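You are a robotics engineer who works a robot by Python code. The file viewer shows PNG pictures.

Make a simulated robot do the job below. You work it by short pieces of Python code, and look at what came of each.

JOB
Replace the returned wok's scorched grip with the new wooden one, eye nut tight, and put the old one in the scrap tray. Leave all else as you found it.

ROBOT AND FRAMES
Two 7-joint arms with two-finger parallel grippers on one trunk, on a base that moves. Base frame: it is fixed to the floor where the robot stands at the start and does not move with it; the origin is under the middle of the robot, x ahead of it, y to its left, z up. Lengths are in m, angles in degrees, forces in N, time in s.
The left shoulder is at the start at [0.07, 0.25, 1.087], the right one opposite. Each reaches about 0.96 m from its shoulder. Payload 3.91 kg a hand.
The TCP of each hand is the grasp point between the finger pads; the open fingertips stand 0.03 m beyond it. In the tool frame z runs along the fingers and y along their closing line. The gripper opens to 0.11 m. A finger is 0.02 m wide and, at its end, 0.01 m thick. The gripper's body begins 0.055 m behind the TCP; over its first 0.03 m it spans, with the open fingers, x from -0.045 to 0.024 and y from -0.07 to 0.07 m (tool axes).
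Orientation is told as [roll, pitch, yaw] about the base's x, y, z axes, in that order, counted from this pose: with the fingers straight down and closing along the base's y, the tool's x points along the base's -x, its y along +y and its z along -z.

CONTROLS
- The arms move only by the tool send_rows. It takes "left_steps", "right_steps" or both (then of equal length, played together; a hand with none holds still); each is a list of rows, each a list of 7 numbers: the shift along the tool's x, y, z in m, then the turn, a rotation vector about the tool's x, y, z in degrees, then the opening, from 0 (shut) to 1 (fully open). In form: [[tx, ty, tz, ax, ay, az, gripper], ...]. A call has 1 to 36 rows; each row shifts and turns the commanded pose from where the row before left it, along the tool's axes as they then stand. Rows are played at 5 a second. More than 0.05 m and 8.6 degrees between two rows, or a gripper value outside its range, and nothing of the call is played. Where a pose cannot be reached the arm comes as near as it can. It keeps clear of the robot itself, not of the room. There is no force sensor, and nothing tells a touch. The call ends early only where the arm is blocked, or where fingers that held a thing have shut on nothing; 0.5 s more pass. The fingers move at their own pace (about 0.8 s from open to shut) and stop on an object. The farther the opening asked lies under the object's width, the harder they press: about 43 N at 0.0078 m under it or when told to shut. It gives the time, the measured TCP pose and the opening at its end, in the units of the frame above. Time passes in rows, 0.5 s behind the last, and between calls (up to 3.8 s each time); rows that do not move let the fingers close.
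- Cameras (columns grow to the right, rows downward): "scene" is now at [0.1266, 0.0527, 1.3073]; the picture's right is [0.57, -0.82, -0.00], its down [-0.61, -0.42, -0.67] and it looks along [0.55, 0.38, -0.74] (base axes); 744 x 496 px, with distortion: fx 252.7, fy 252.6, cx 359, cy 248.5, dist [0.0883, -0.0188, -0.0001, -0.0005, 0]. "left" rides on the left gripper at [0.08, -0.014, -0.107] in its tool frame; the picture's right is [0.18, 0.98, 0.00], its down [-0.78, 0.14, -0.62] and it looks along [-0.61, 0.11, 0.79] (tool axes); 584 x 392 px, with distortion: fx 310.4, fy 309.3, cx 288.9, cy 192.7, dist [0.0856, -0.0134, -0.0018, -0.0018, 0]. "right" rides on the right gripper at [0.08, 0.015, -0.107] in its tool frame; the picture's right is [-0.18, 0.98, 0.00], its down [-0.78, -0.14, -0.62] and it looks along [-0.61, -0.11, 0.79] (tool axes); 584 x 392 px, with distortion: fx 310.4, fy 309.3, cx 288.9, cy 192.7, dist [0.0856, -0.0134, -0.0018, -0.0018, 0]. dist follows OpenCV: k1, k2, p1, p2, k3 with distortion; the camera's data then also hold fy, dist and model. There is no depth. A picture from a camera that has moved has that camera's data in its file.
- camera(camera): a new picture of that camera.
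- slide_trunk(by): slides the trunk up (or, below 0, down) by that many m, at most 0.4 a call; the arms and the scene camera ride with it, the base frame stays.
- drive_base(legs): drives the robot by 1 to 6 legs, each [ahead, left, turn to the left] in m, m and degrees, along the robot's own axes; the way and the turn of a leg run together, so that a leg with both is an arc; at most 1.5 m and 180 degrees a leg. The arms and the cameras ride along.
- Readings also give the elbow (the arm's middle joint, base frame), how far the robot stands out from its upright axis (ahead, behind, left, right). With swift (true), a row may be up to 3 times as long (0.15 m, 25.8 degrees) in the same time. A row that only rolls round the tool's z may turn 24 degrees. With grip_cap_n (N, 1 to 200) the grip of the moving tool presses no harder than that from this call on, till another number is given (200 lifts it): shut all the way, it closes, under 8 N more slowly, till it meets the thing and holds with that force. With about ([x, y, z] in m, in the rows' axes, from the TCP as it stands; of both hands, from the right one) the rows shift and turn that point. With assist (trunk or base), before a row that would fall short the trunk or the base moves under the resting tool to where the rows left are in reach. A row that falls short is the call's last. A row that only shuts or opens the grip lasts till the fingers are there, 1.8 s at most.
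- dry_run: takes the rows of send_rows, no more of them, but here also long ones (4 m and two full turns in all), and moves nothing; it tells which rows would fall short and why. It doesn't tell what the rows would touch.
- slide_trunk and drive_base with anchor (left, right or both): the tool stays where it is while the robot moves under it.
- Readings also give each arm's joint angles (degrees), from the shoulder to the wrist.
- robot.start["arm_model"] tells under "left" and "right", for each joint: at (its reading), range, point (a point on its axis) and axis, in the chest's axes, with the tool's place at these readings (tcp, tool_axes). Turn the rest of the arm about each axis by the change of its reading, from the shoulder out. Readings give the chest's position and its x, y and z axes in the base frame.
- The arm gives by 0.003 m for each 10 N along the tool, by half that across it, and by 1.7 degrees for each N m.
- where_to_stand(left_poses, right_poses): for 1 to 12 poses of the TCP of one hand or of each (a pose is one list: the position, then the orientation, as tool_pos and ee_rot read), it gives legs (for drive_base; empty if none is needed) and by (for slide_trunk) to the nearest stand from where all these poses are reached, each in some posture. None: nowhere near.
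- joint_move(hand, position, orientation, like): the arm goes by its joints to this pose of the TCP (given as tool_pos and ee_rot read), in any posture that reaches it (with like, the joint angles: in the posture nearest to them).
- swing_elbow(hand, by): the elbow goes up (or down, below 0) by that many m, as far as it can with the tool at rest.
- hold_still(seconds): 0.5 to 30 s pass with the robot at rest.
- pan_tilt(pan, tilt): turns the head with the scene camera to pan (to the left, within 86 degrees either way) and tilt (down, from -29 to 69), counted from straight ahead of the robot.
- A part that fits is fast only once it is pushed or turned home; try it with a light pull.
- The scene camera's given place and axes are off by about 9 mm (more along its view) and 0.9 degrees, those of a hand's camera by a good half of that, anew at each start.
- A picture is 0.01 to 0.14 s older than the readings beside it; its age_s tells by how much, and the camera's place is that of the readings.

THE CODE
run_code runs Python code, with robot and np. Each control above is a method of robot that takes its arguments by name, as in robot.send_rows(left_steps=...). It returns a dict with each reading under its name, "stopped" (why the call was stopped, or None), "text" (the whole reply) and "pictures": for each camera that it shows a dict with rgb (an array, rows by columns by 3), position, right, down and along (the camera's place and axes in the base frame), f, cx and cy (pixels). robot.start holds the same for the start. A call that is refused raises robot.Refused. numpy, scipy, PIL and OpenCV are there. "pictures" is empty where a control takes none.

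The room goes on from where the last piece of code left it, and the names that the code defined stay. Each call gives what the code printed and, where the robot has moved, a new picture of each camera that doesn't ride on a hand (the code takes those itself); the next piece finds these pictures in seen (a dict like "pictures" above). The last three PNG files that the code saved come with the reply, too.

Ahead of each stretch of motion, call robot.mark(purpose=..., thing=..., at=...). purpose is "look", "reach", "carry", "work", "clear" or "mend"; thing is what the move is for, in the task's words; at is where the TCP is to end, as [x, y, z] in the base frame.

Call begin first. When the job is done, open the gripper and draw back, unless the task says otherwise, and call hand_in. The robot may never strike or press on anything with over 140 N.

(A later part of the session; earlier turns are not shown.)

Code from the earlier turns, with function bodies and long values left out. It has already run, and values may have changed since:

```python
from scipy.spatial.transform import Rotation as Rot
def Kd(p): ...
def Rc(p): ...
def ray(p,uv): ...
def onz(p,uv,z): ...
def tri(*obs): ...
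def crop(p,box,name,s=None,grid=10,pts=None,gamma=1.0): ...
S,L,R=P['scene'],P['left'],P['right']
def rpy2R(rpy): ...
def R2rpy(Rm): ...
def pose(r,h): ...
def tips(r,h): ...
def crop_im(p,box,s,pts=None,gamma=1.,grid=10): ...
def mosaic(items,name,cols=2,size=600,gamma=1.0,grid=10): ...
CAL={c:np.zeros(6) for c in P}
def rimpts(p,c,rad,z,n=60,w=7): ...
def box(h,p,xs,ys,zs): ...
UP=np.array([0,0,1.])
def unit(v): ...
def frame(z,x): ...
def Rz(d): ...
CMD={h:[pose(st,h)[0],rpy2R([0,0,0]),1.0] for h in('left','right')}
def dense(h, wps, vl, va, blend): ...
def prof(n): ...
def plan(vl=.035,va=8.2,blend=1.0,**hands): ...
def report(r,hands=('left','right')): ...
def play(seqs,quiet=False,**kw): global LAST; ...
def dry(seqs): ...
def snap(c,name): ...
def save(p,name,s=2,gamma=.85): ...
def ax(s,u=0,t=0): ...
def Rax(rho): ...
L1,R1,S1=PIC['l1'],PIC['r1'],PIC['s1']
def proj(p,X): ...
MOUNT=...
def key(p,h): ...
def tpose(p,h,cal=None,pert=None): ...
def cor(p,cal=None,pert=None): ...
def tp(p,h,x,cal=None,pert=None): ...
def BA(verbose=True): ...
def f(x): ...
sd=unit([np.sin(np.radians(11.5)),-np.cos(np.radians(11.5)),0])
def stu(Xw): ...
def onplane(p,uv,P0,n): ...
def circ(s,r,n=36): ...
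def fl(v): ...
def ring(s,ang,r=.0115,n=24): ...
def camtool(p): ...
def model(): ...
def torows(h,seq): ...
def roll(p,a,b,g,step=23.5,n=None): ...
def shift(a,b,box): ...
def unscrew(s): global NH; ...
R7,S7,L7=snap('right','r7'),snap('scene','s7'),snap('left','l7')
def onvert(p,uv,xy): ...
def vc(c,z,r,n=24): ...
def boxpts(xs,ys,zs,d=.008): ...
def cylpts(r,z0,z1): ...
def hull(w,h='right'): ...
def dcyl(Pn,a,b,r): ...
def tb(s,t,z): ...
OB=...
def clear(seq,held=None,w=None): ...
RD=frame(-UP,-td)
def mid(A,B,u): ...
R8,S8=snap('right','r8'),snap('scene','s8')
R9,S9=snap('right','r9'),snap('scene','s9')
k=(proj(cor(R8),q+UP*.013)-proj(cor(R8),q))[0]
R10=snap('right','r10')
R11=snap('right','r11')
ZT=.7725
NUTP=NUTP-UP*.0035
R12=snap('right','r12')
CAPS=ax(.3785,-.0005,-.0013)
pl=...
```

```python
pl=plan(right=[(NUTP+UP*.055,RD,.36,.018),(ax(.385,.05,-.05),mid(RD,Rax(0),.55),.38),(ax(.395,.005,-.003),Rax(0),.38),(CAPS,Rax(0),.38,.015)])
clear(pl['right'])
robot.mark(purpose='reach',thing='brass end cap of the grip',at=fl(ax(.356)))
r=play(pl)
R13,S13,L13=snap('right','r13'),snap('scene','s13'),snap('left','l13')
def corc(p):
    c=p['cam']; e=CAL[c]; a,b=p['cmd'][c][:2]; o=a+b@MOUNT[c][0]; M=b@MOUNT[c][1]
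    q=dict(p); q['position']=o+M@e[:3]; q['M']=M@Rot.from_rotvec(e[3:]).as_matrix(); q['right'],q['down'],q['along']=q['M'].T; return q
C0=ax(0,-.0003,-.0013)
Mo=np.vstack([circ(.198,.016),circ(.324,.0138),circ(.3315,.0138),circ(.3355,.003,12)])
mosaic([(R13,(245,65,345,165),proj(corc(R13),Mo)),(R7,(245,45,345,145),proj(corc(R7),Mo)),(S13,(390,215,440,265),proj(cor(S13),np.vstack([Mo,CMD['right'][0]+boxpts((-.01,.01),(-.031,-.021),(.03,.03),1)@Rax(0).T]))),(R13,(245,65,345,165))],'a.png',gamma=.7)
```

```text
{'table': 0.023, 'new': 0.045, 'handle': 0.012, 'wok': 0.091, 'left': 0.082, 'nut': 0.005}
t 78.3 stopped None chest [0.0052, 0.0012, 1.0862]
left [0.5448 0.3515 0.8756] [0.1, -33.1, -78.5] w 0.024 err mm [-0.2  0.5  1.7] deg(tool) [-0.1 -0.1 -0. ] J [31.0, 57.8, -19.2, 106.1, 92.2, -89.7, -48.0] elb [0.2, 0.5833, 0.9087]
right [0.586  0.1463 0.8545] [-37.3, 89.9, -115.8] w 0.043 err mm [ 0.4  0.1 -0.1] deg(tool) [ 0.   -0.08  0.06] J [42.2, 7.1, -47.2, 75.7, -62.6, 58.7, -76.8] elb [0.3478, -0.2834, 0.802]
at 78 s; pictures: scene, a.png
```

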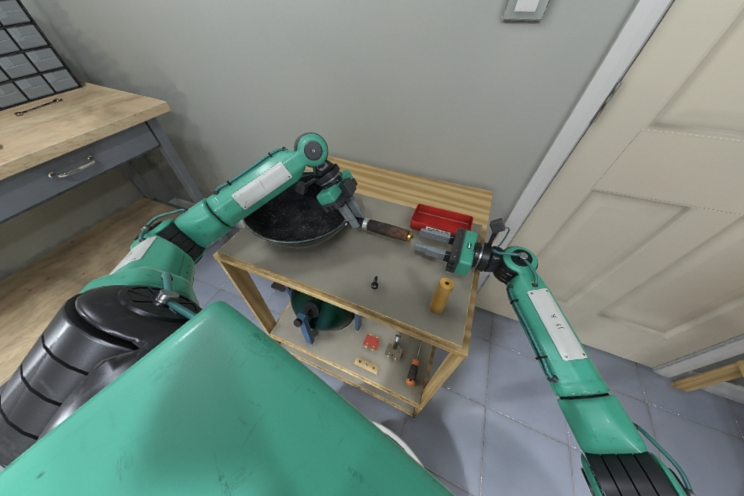

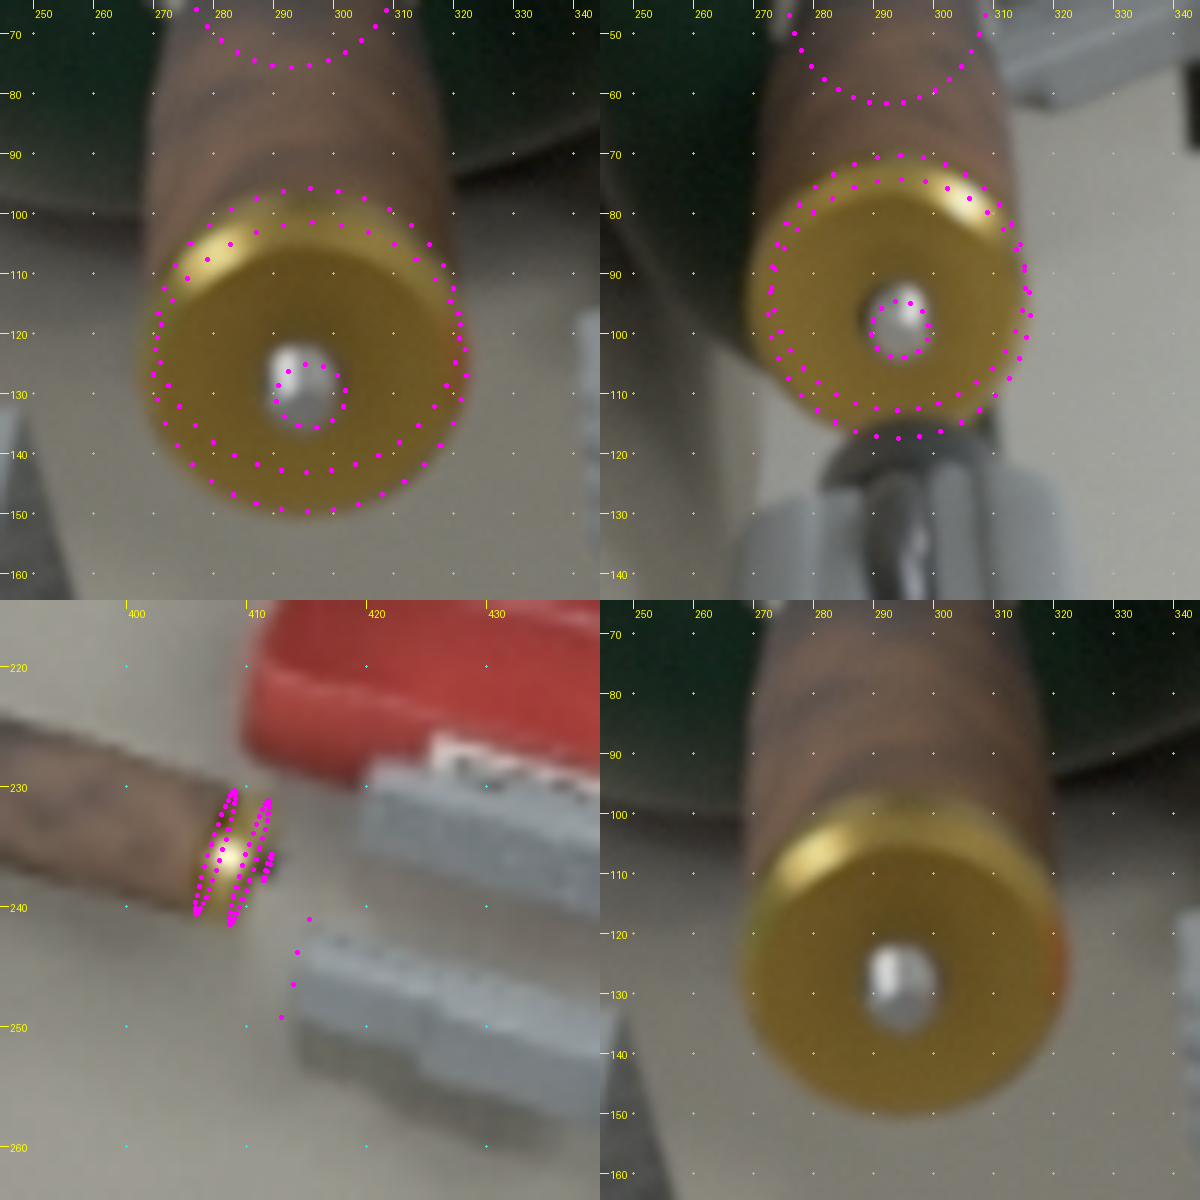

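```python
CAPG=ax(.355,-.0005,-.0003)
r=play(plan(vl=.008,right=[(CAPG,Rax(0),.31)]),quiet=True)
R14,S14=snap('right','r14'),snap('scene','s14')
Mo=np.vstack([circ(.324,.0147),circ(.3315,.0147),circ(.3355,.003,12)])
mosaic([(R14,(245,90,345,190),proj(corc(R14),Mo)),(S14,(390,215,440,265))],'a.png',gamma=.7)
```

```text
at 80 s; pictures: scene, a.png
```

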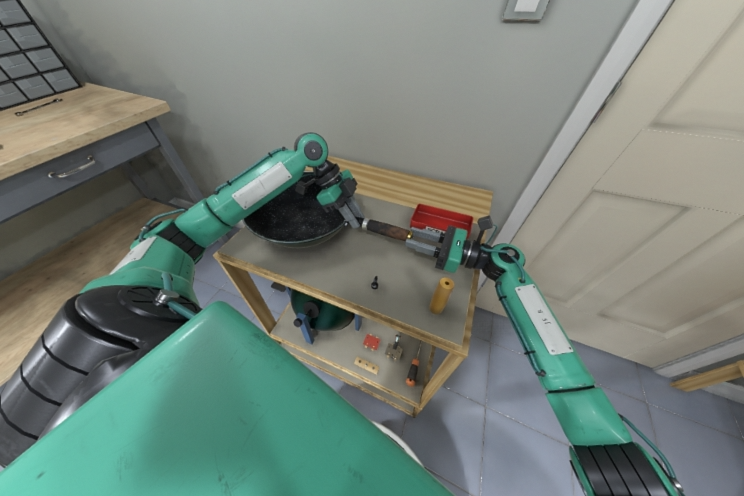

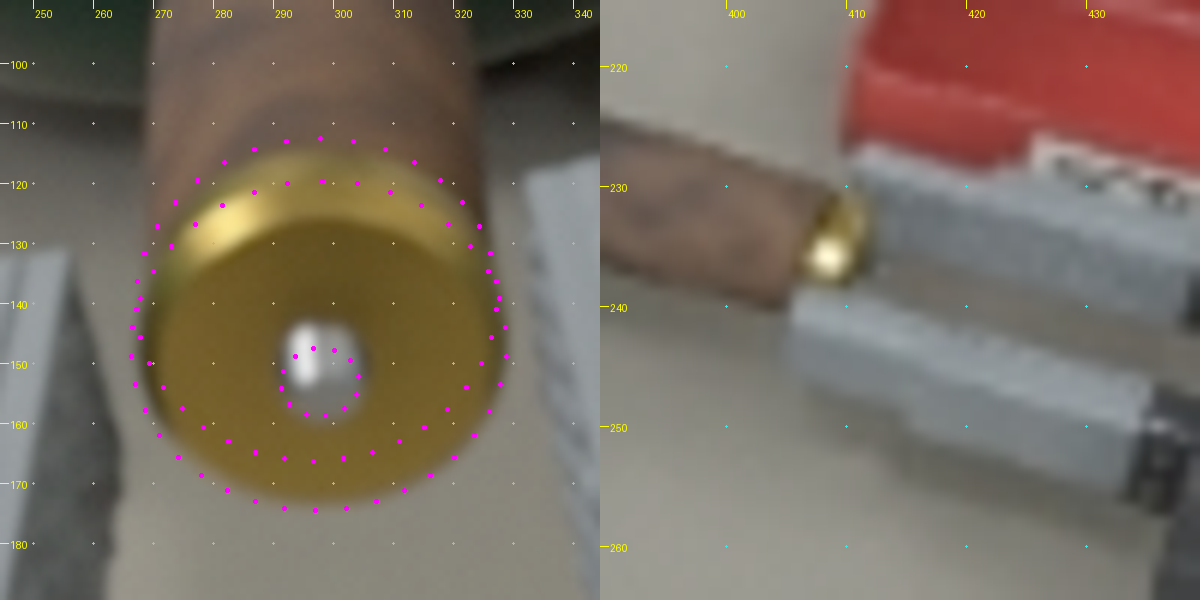

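```python
CAPG=ax(.3563,-.0008,-.0002)
r=play({'right':[(CAPG,Rax(0),.28),(CAPG,Rax(0),0.)]})
R15=snap('right','r15')
RC=frame(-UP,-sd); CAPP=tb(.35,-.10,ZT+.032)
robot.mark(purpose='carry',thing='brass end cap of the grip',at=fl(CAPP))
r=play(plan(vl=.008,right=[(CAPG+sd*.024,Rax(0),0.)]))
R16,S16=snap('right','r16'),snap('scene','s16')
mosaic([(R15,(245,80,345,180)),(R16,(245,80,345,180)),(S16,(350,200,450,300)),(S16,(390,215,440,265))],'a.png',gamma=.7)
```

```text
t 80.3 stopped None chest [0.0052, 0.0011, 1.0862]
left [0.5448 0.3515 0.8756] [0.1, -33.1, -78.5] w 0.024 err mm [-0.2  0.5  1.7] deg(tool) [-0.1 -0.1 -0. ] J [31.0, 57.8, -19.2, 106.1, 92.2, -89.7, -48.0] elb [0.2, 0.5833, 0.9087]
right [0.5812 0.1686 0.8532] [-9.8, 89.7, -88.3] w 0.0287 err mm [ 0.2  0.7 -0.8] deg(tool) [ 0.   -0.3   0.05] J [42.5, 5.1, -48.2, 74.8, -63.5, 57.3, -76.8] elb [0.3497, -0.2712, 0.7989]
t 81.7 stopped None chest [0.0052, 0.001, 1.0861]
left [0.5447 0.3514 0.8756] [0.1, -33.1, -78.5] w 0.024 err mm [-0.3  0.4  1.7] deg(tool) [-0.1 -0.1 -0. ] J [31.0, 57.8, -19.2, 106.1, 92.2, -89.8, -48.1] elb [0.2, 0.5833, 0.9087]
right [0.5866 0.1436 0.8544] [-13.9, 89.8, -92.4] w 0.0288 err mm [ 0.8 -0.8  0.4] deg(tool) [ 0.   -0.19  0.05] J [42.2, 7.3, -47.2, 75.8, -62.5, 58.9, -76.9] elb [0.3467, -0.287, 0.8015]
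at 82 s; pictures: scene, a.png
```

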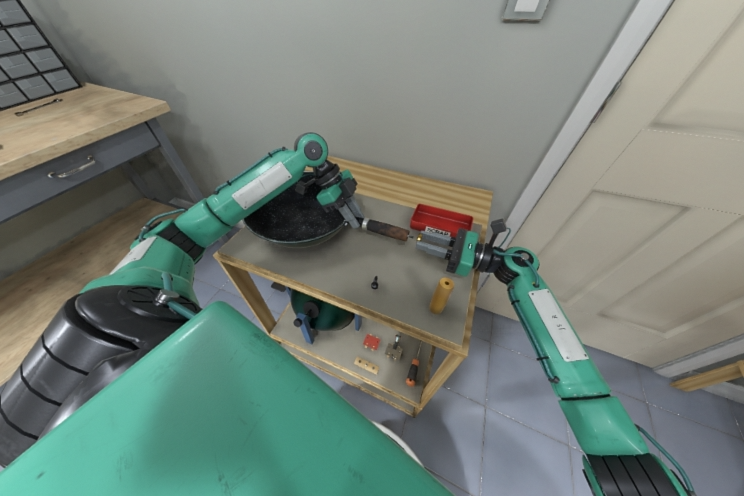

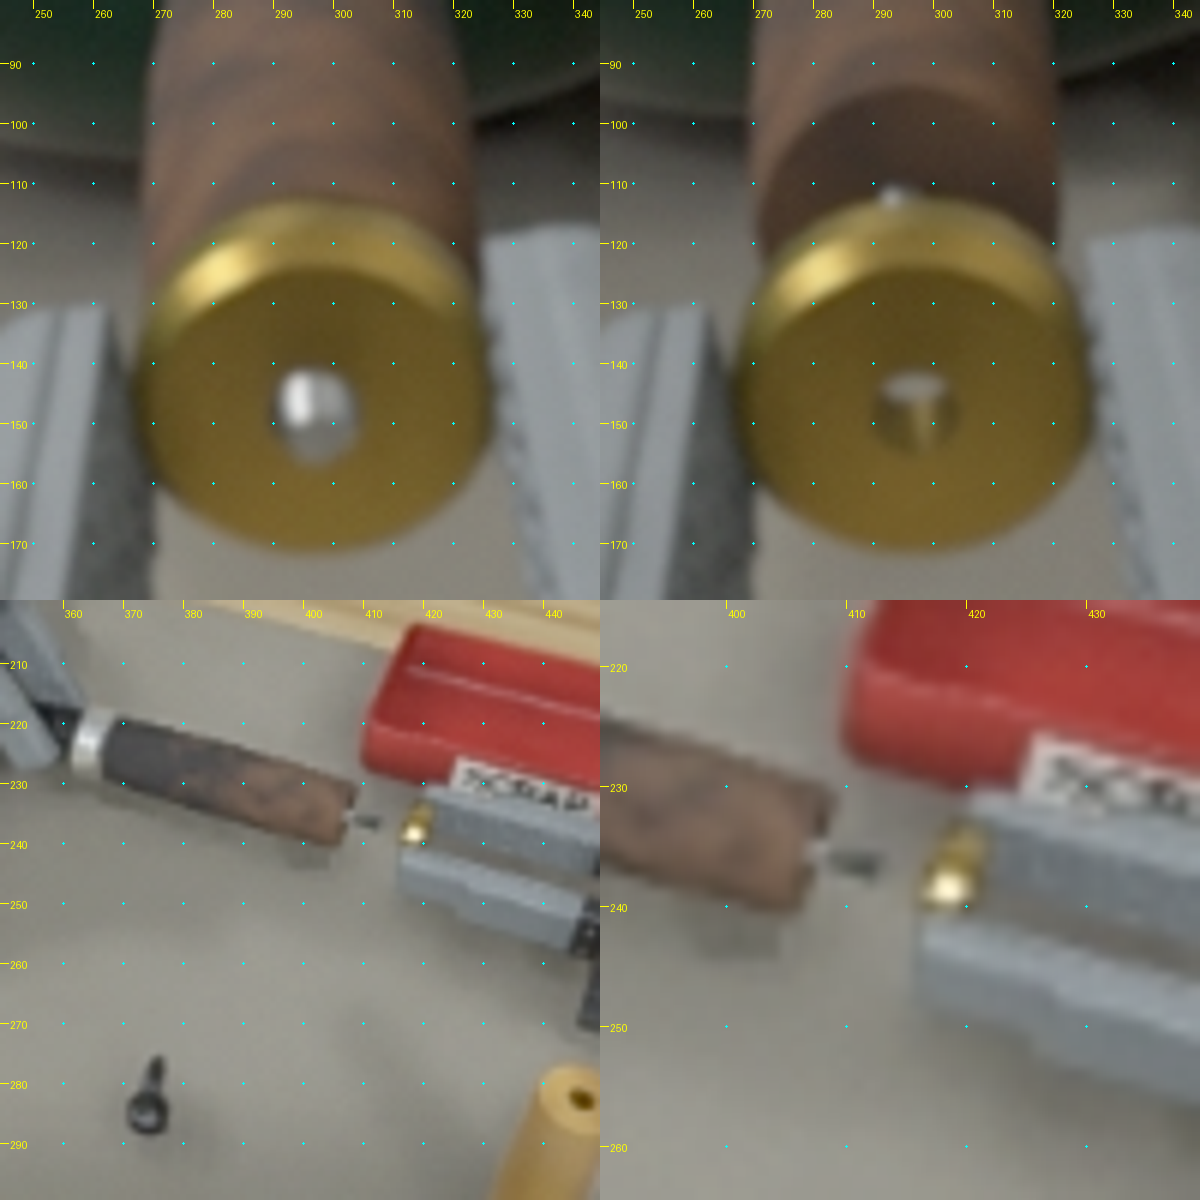

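```python
CAPP=tb(.35,-.105,.8043)
pl=plan(right=[(ax(.385,.015,-.05),mid(Rax(0),RC,.55),0.),(CAPP+UP*.035,RC,0.),(CAPP+UP*.006,RC,0.,.015),(CAPP-UP*.0012,RC,0.,.004)])
clear(pl['right'],w=.029)
r=play(pl)
R17,S17=snap('right','r17'),snap('scene','s17')
save(R17,'a.png')
print(shift(R16,R17,(275,125,318,165)))
```

```text
{'table': 0.001, 'new': 0.011, 'handle': 0.013, 'wok': 0.1, 'left': 0.082, 'nut': 0.045}
t 85.3 stopped None chest [0.0048, 0.0014, 1.0862]
left [0.5447 0.3514 0.8756] [0.1, -33.1, -78.5] w 0.024 err mm [-0.3  0.4  1.7] deg(tool) [-0.1 -0.1 -0. ] J [31.0, 57.7, -19.2, 106.1, 92.1, -89.8, -48.0] elb [0.2, 0.5833, 0.9087]
right [0.4777 0.1527 0.8046] [0.0, 0.0, -78.7] w 0.0288 err mm [ 0.7 -0.5  1.5] deg(tool) [0.  0.  0.2] J [77.6, -1.6, -90.1, 89.3, -102.6, 90.0, -10.5] elb [0.4588, -0.2177, 1.0017]
[ 2.23 -1.85  0.79]
at 85 s; pictures: scene, a.png
```

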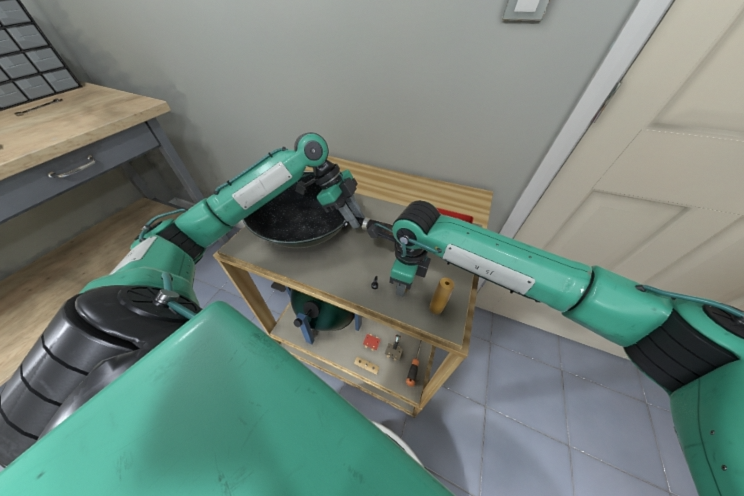

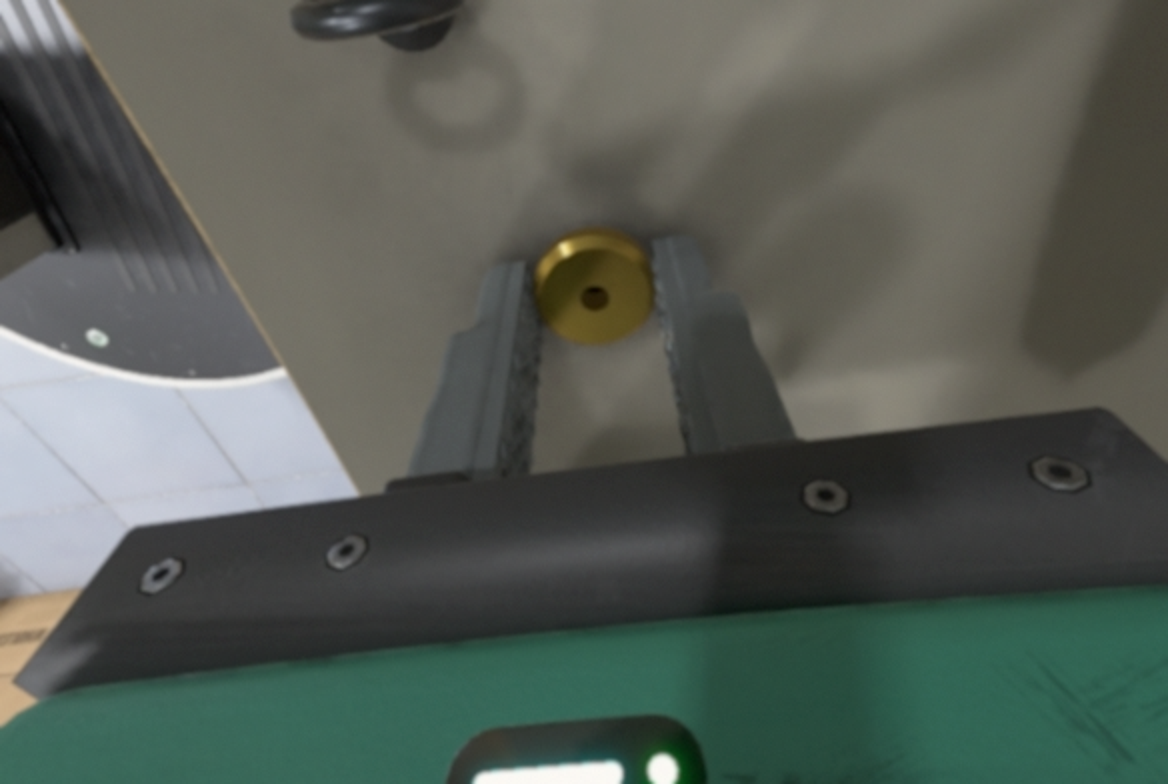

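```python
robot.mark(purpose='clear',thing='brass end cap of the grip',at=fl(CAPP+UP*.06))
r=play({'right':[(CAPP,RC,.29),(CAPP+UP*.0005,RC,.38)]},quiet=True)
R18=snap('right','r18')
RG=mid(Rax(0),RC,60/90); OG=ax(.275,-.0008,-.0002)-RG[:,2]*.018
pl=plan(right=[(CAPP+UP*.06,RC,.45,.025),(ax(.315,.075,-.045),mid(RC,RG,.6),.48),(OG-RG[:,2]*.05,RG,.48,.025),(OG,RG,.40,.018)])
clear(pl['right'])
robot.mark(purpose='reach',thing='scorched grip',at=fl(OG))
r=play(pl)
R19,S19=snap('right','r19'),snap('scene','s19')
save(R19,'a.png'); mosaic([(R18,(245,80,345,180)),(S19,(320,170,470,320))],'b.png',gamma=.7)
```

```text
{'table': 0.012, 'new': 0.028, 'handle': 0.005, 'wok': 0.1, 'left': 0.066, 'nut': 0.045}
t 89.1 stopped None chest [0.0054, 0.0016, 1.0866]
left [0.5447 0.3514 0.8756] [0.1, -33.1, -78.5] w 0.024 err mm [-0.3  0.4  1.7] deg(tool) [-0.1 -0.1 -0. ] J [31.0, 57.8, -19.2, 106.2, 92.1, -89.7, -48.0] elb [0.1971, 0.5853, 0.9098]
right [0.5675 0.2382 0.8688] [-0.1, 29.9, -78.7] w 0.0449 err mm [ 0.9 -0.5 -0.8] deg(tool) [ 0.   -0.1   0.17] J [73.3, -4.8, -74.3, 71.4, -96.9, 73.9, -30.3] elb [0.4551, -0.1974, 0.9789]
at 89 s; pictures: scene, a.png, b.png
```

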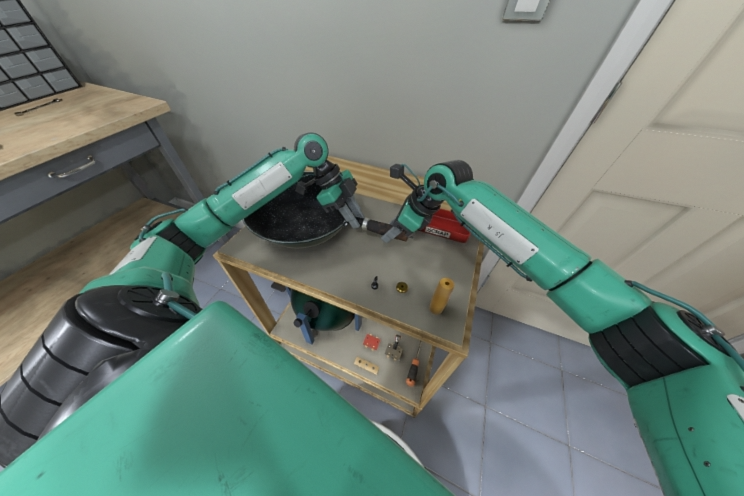

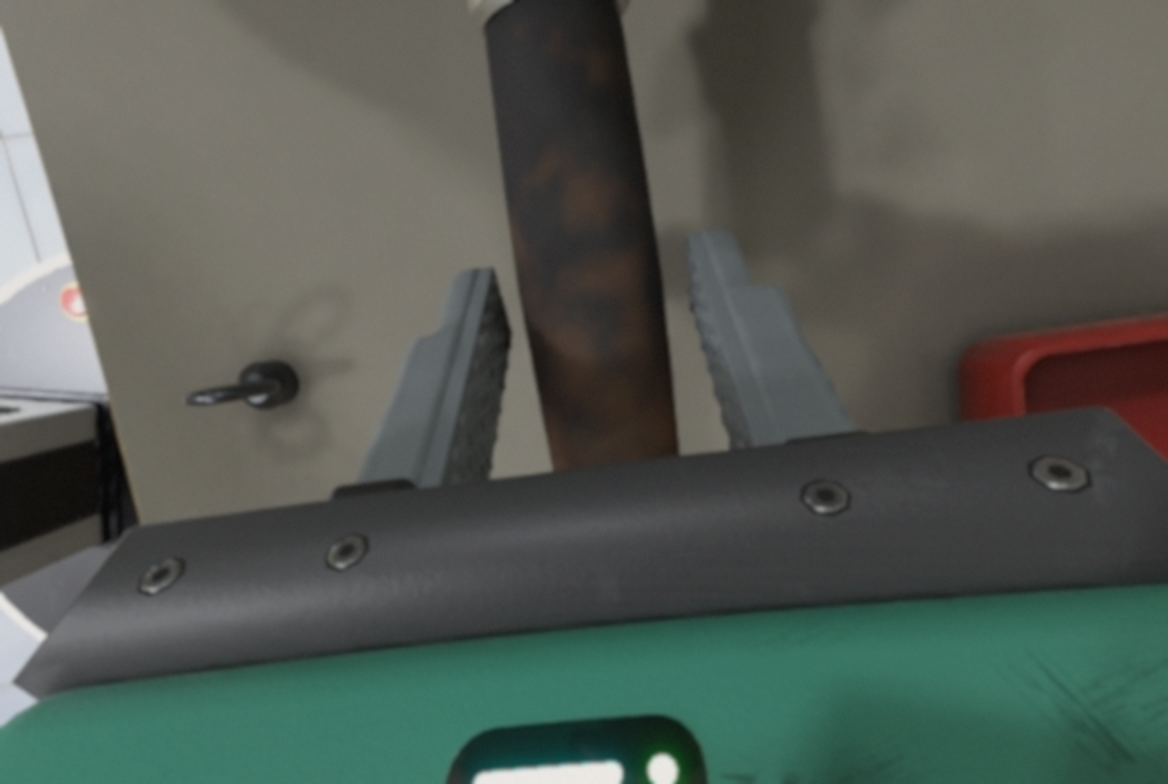

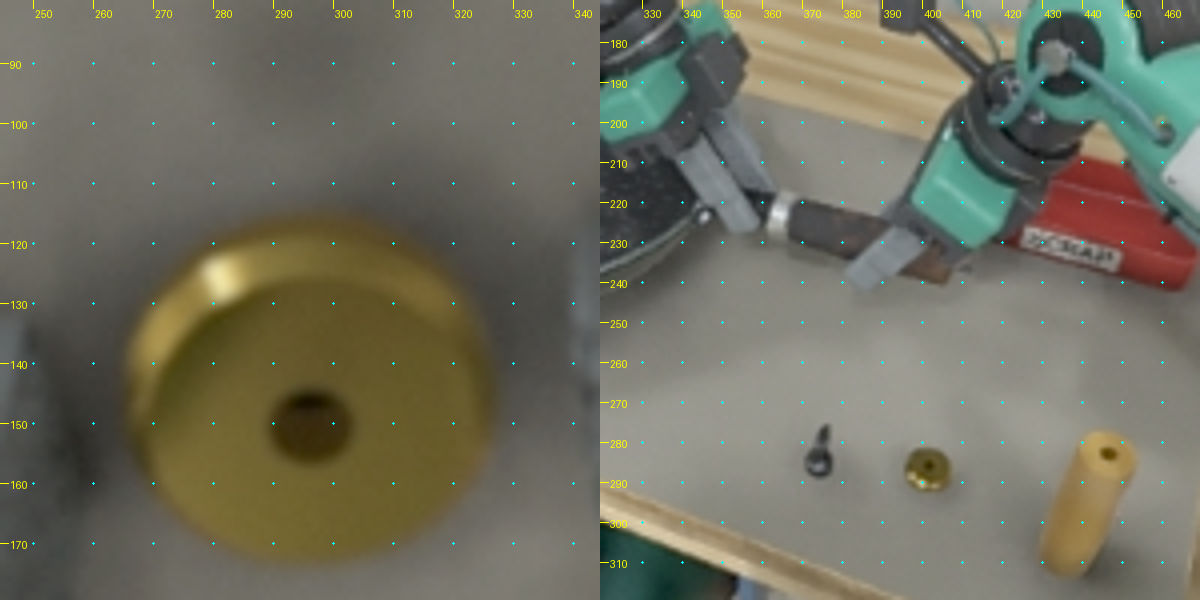

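```python
r=play({'right':[(OG,RG,.31),(OG,RG,0.)]},quiet=True)
robot.mark(purpose='work',thing='scorched grip',at=fl(OG+sd*.15))
r=play(plan(vl=.008,right=[(OG+sd*.035,RG,0.)]))
R20,S20,L20=snap('right','r20'),snap('scene','s20'),snap('left','l20')
mosaic([(S20,(335,185,435,285)),(L20,(230,170,330,270)),(R20,(200,0,360,160)),(S20,(350,205,390,245))],'a.png',gamma=.7)
```

```text
t 91.6 stopped None chest [0.0054, 0.0014, 1.0866]
left [0.5447 0.3514 0.8756] [0.1, -33.1, -78.5] w 0.024 err mm [-0.3  0.4  1.7] deg(tool) [-0.1 -0.1 -0. ] J [30.9, 57.8, -19.2, 106.2, 92.1, -89.7, -48.0] elb [0.1971, 0.5853, 0.9098]
right [0.5738 0.204  0.8688] [-0.2, 29.8, -78.7] w 0.0318 err mm [ 0.3 -0.4 -0.8] deg(tool) [ 0.1  -0.2   0.17] J [72.9, -0.2, -73.8, 75.5, -96.0, 74.7, -30.8] elb [0.4541, -0.2294, 0.9769]
at 92 s; pictures: scene, a.png
```

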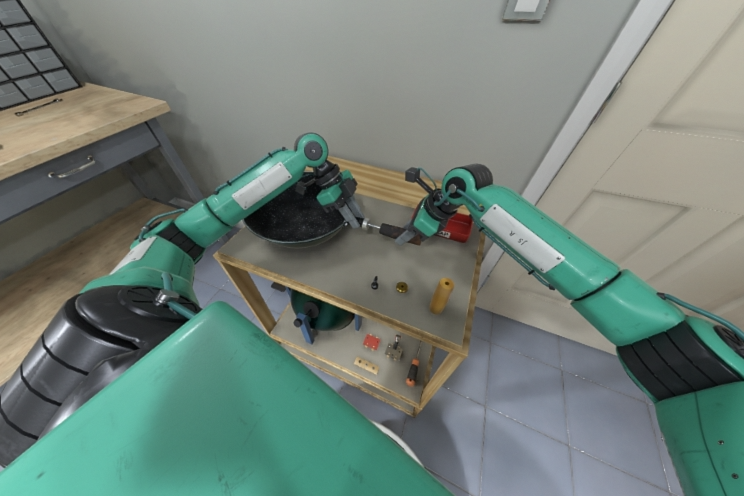

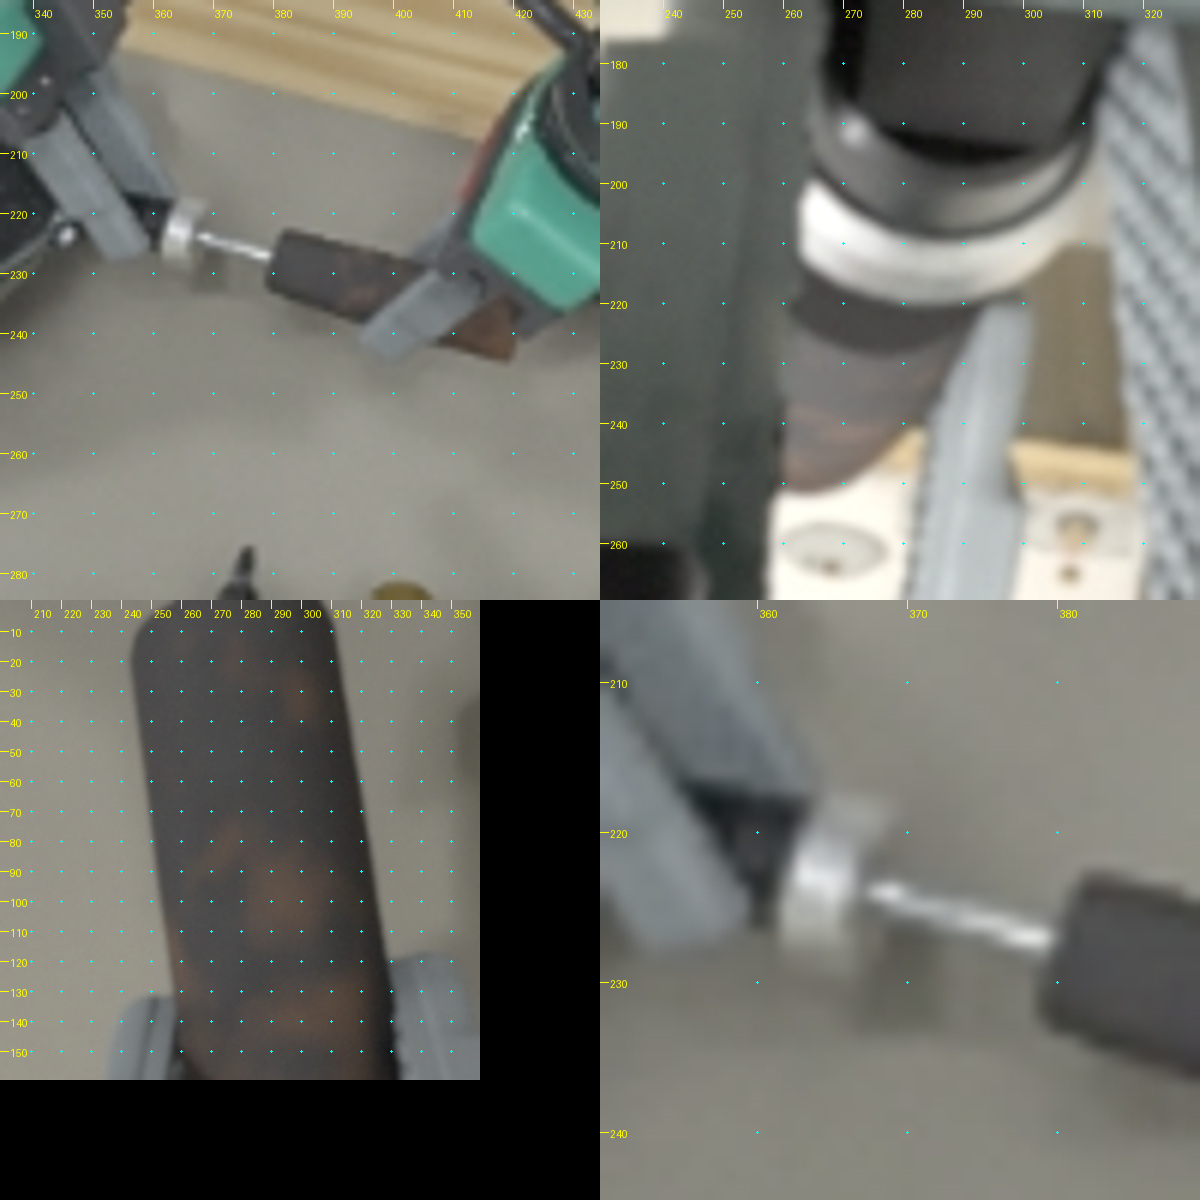

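```python
r=play(plan(vl=.018,right=[(OG+sd*.145,RG,0.)]))
R21,S21,L21=snap('right','r21'),snap('scene','s21'),snap('left','l21')
for obs in ([(S,(410.8,219.5)),(R1,(440,141)),(R,(483,101)),(L1,(372,156))],[(S,(418,203.3)),(R1,(553,122)),(L1,(446,166))],[(S,(472.7,216.5)),(R,(359,191.5))],[(S,(467.5,234)),(R,(344.5,147)),(L1,(334,199))],[(S,(320,154)),(R1,(507,20))],[(S,(492,191.5)),(L1,(490,205))],[(S,(481,225)),(R,(336,193)),(L1,(403,195))]):
    x,e=tri(*[(cor(p),uv) for p,uv in obs]); print(stu(x),x[2],e)
mosaic([(S21,(350,185,470,305)),(L21,(240,200,300,260))],'a.png',gamma=.7)
save(R21,'b.png')
```

```text
t 93.6 stopped None chest [0.0055, 0.001, 1.0866]
left [0.5448 0.3515 0.8756] [0.1, -33.2, -78.5] w 0.024 err mm [-0.2  0.5  1.7] deg(tool) [-0.1 -0.2 -0. ] J [30.9, 57.8, -19.1, 106.1, 92.2, -89.7, -48.1] elb [0.1972, 0.5843, 0.9106]
right [0.5961 0.0976 0.8701] [-0.2, 29.8, -78.7] w 0.0318 err mm [0.6 1.  0.5] deg(tool) [ 0.1  -0.2   0.17] J [71.7, 13.0, -71.5, 83.8, -92.3, 77.1, -35.7] elb [0.4456, -0.3198, 0.9744]
[ 0.3084  0.1132 -0.0452] 0.8095502439504826 [0.0015, 0.0014, 0.003, 0.0037]
[ 0.3078  0.1968 -0.046 ] 0.8087504027423138 [0.002, 0.0003, 0.0017]
[ 0.4718  0.1904 -0.0381] 0.8167187359520057 [0.0001, 0.0001]
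[ 0.4706  0.1154 -0.0453] 0.8094959655991645 [0.0021, 0.0016, 0.0021]
[-0.1769  0.4182 -0.0957] 0.7591019054385144 [0.0051, 0.0051]
[ 0.5258  0.4302 -0.0956] 0.7591502671844634 [0.0013, 0.0013]
[ 0.5094  0.2393 -0.0946] 0.7601969198022436 [0.0042, 0.0103, 0.0144]
at 94 s; pictures: scene, a.png, b.png
```

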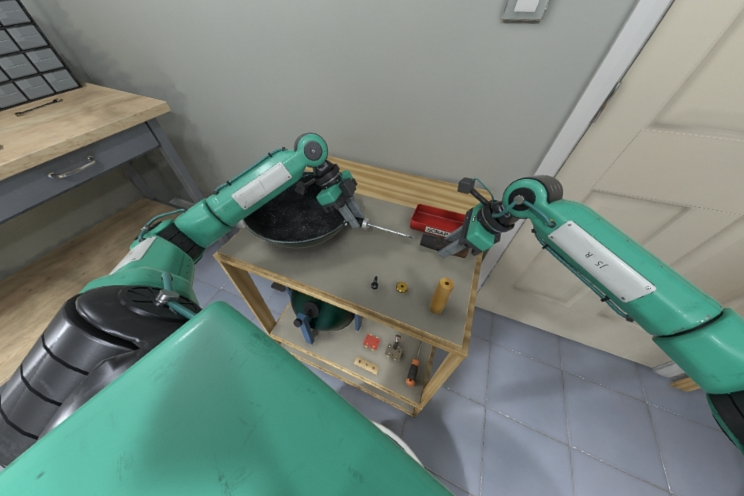

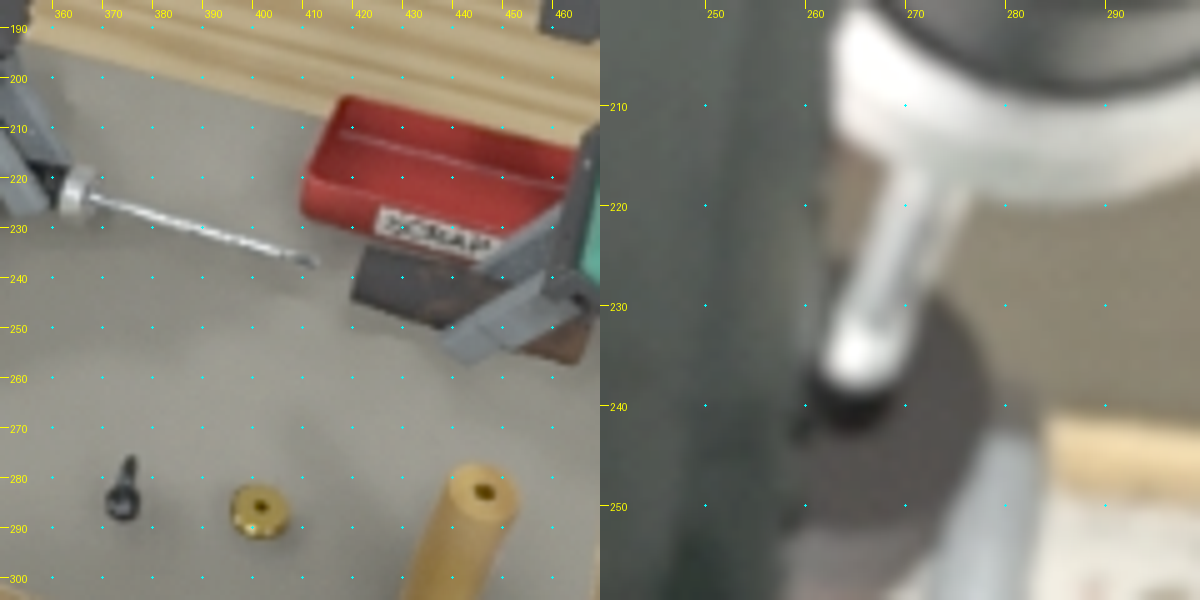

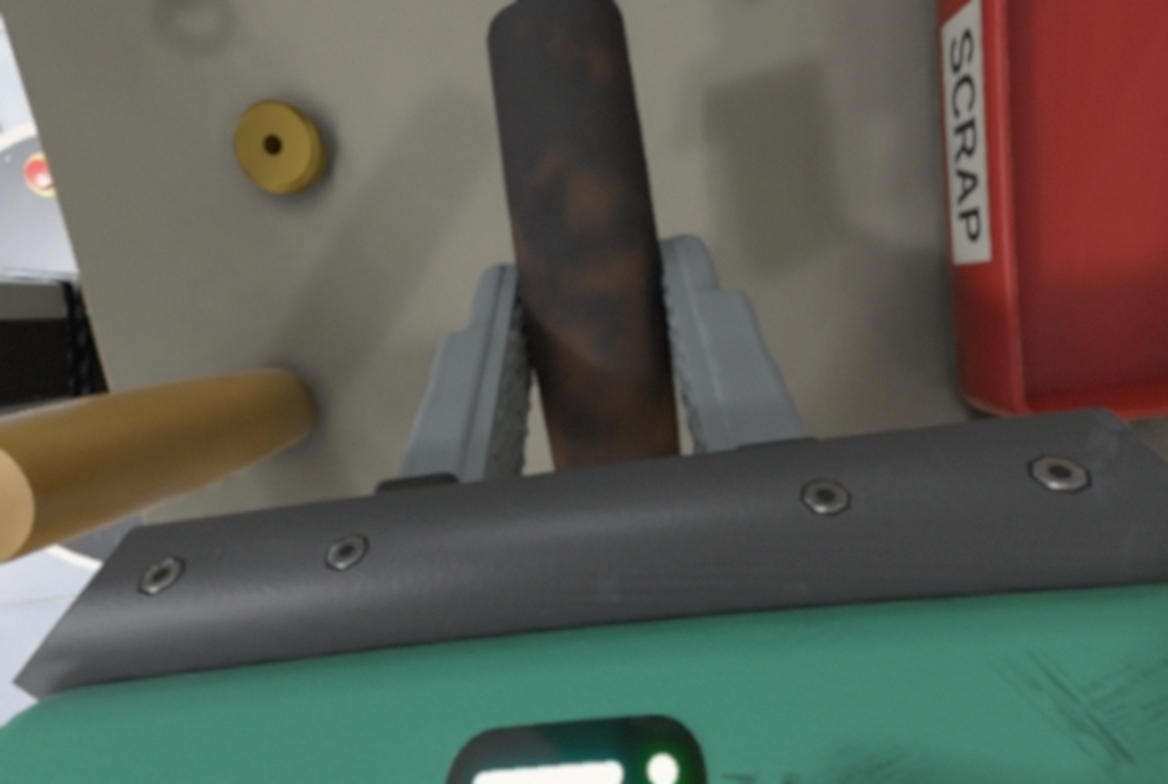

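```python
TR=tb(.391,.1555,.7935)-RG[:,2]*.018
robot.mark(purpose='carry',thing='scorched grip',at=fl(TR))
pl=plan(right=[(TR+UP*.062,RG,0.),(TR,RG,0.,.015)])
r=play(pl)
R22,S22=snap('right','r22'),snap('scene','s22'); save(R22,'a.png')
```

```text
t 96.3 stopped None chest [0.0044, 0.0016, 1.0874]
left [0.5448 0.3514 0.8756] [0.1, -33.1, -78.4] w 0.024 err mm [-0.2  0.4  1.7] deg(tool) [-0.15 -0.1  -0.08] J [30.9, 57.8, -19.2, 106.2, 92.1, -89.7, -47.9] elb [0.1981, 0.5857, 0.9084]
right [0.7436 0.1573 0.8085] [0.0, 29.9, -78.4] w 0.0318 err mm [ 1.3  1.2 -0.6] deg(tool) [ 0.05 -0.1  -0.09] J [77.1, -14.7, -69.9, 20.9, -87.8, 75.4, -72.0] elb [0.4411, -0.1273, 1.0114]
at 96 s; pictures: scene, a.png
```

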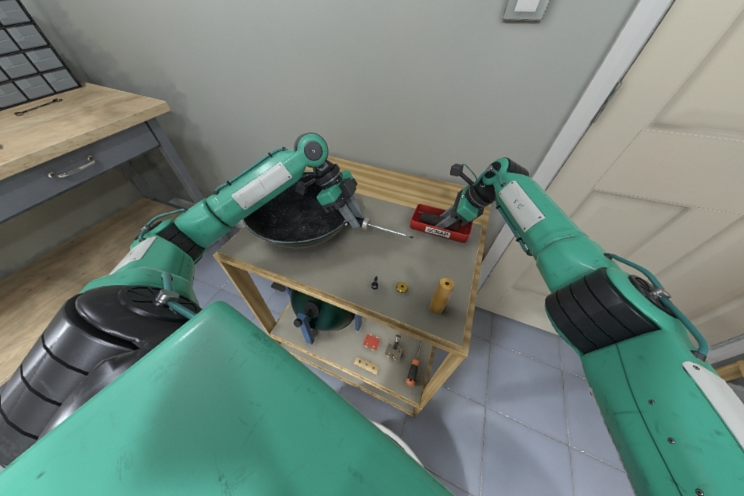

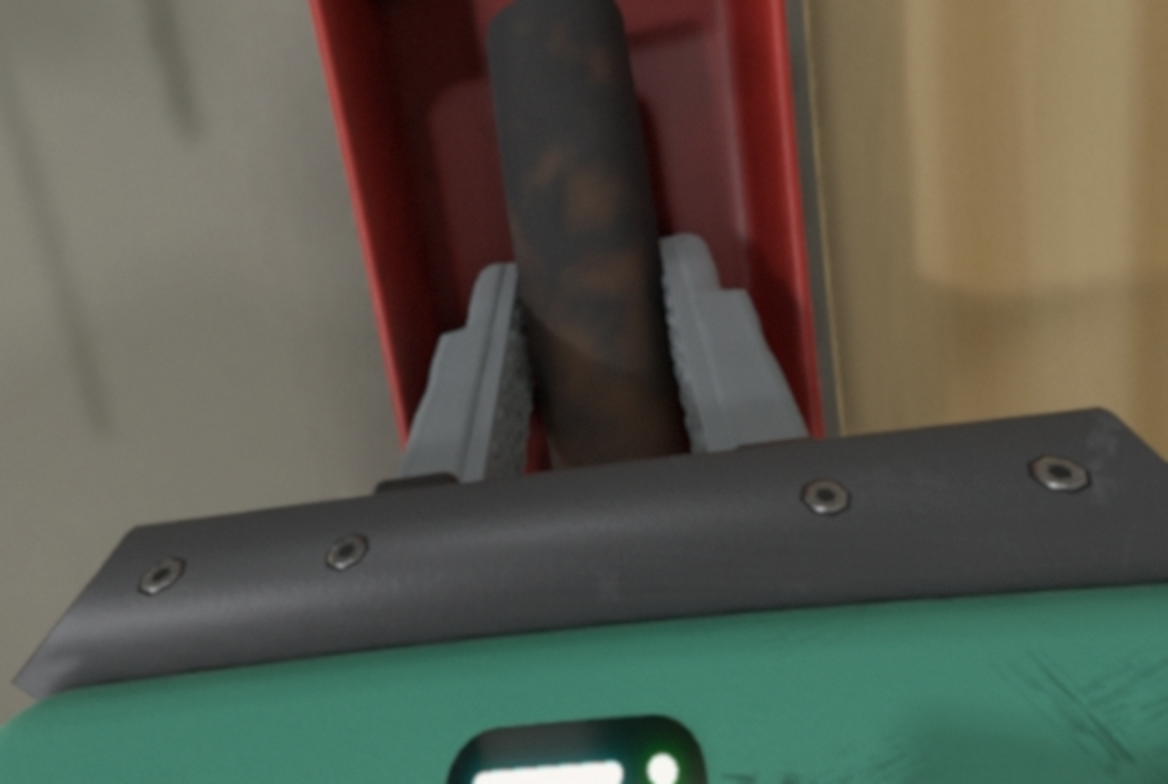

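```python
robot.mark(purpose='clear',thing='scorched grip',at=fl(TR+UP*.06))
r=play({'right':[(TR-UP*.0005,RG,.31),(TR-UP*.0005,RG,.35)]},quiet=True)
NP=np.array([.472,.0613,.8455])
robot.mark(purpose='reach',thing='new wooden grip',at=fl(NP))
pl=plan(right=[(TR+UP*.06,RG,.35,.025),(ax(.425,.09,-.06),RC,.48),(NP+UP*.085,RC,.48),(NP+UP*.06,RC,.48,.018)])
clear(pl['right'])
r=play(pl)
R23,S23,L23=snap('right','r23'),snap('scene','s23'),snap('left','l23')
Mo=np.vstack([vc(NP,.8835,.014),vc(NP,.8835,.0045,12),vc(NP,ZT,.014)])
mosaic([(R23,(230,40,370,180),proj(corc(R23),Mo)),(R23,(260,110,340,190)),(S23,(390,180,490,280)),(L23,(240,200,300,260))],'a.png',gamma=.7)
```

```text
{'table': 0.014, 'new': 0.01, 'handle': 0.06, 'wok': 0.231, 'left': 0.172, 'nut': 0.15}
t 100.5 stopped None chest [0.004, 0.0012, 1.0872]
left [0.5448 0.3515 0.8756] [0.1, -33.2, -78.6] w 0.024 err mm [-0.2  0.5  1.7] deg(tool) [-0.05 -0.2   0.08] J [30.9, 57.8, -19.1, 106.1, 92.2, -89.7, -48.1] elb [0.1994, 0.5844, 0.9105]
right [0.4735 0.0618 0.9046] [0.1, 0.0, -78.5] w 0.0527 err mm [ 1.5  0.5 -0.9] deg(tool) [-0.1  0.  -0. ] J [86.1, 11.4, -84.5, 104.1, -92.8, 95.4, -9.1] elb [0.4638, -0.3114, 1.0608]
at 100 s; pictures: scene, a.png
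```

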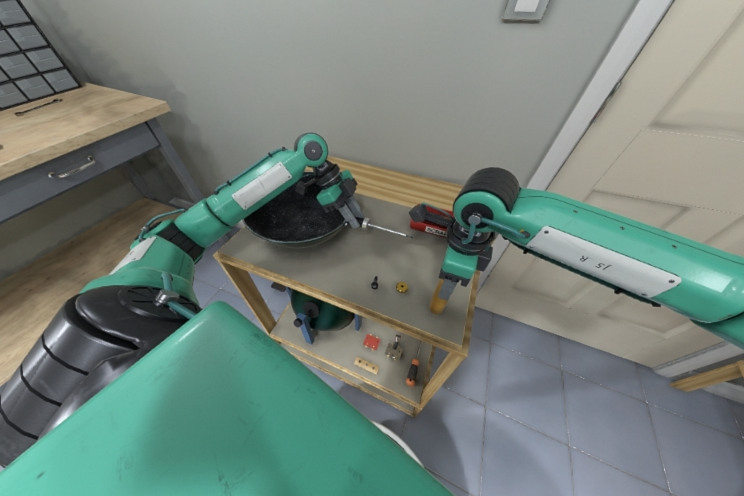

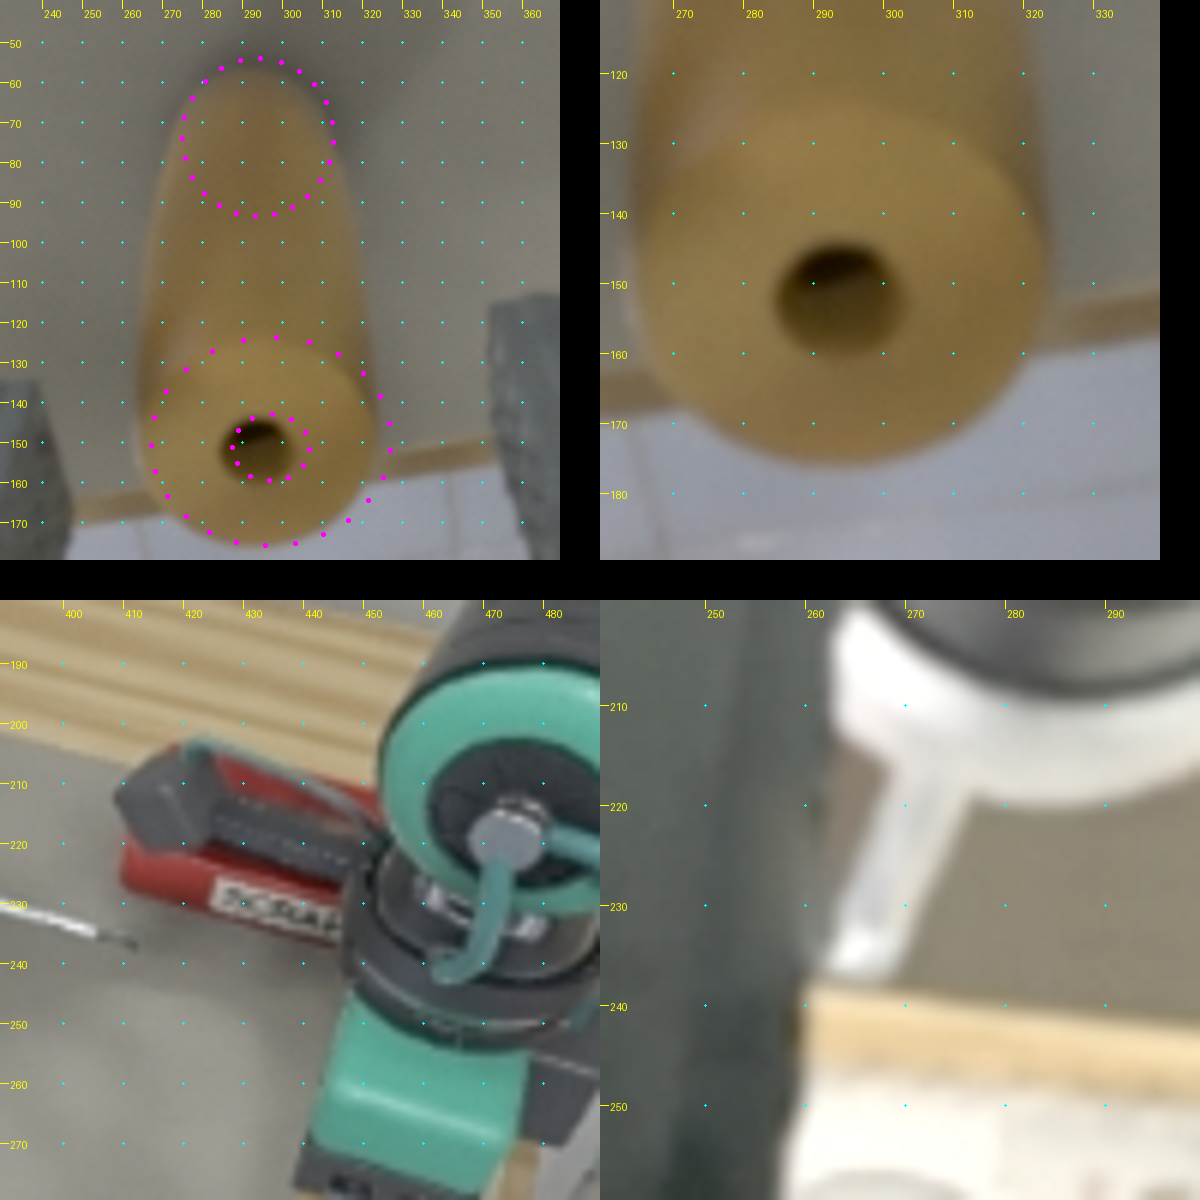

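```python
a=onz(corc(R23),(293.8,152.3),.8835); print(a-NP)
NP=np.array([a[0],a[1],.8455])
r=play(plan(vl=.018,right=[(NP,RC,.36)]))
R24=snap('right','r24')
Mo=np.vstack([vc(NP,.8835,.014),vc(NP,.828,.0163),vc(NP,ZT,.014)])
crop(R24,(210,60,390,250),'a.png',pts=proj(corc(R24),Mo),gamma=.7)
```

```text
[-0.0016 -0.0005  0.038 ]
t 102.1 stopped None chest [0.004, 0.0025, 1.0867]
left [0.5448 0.3515 0.8756] [0.1, -33.2, -78.6] w 0.024 err mm [-0.2  0.5  1.7] deg(tool) [-0.05 -0.2   0.08] J [30.9, 57.8, -19.1, 106.1, 92.2, -89.7, -48.1] elb [0.1994, 0.5844, 0.9105]
right [0.4727 0.062  0.8438] [0.2, 0.0, -78.5] w 0.0387 err mm [ 2.3  1.2 -1.7] deg(tool) [-0.2  0.  -0. ] J [81.6, 11.7, -88.9, 104.0, -98.5, 91.3, -9.4] elb [0.4595, -0.3113, 1.0306]
at 102 s; pictures: scene, a.png
```

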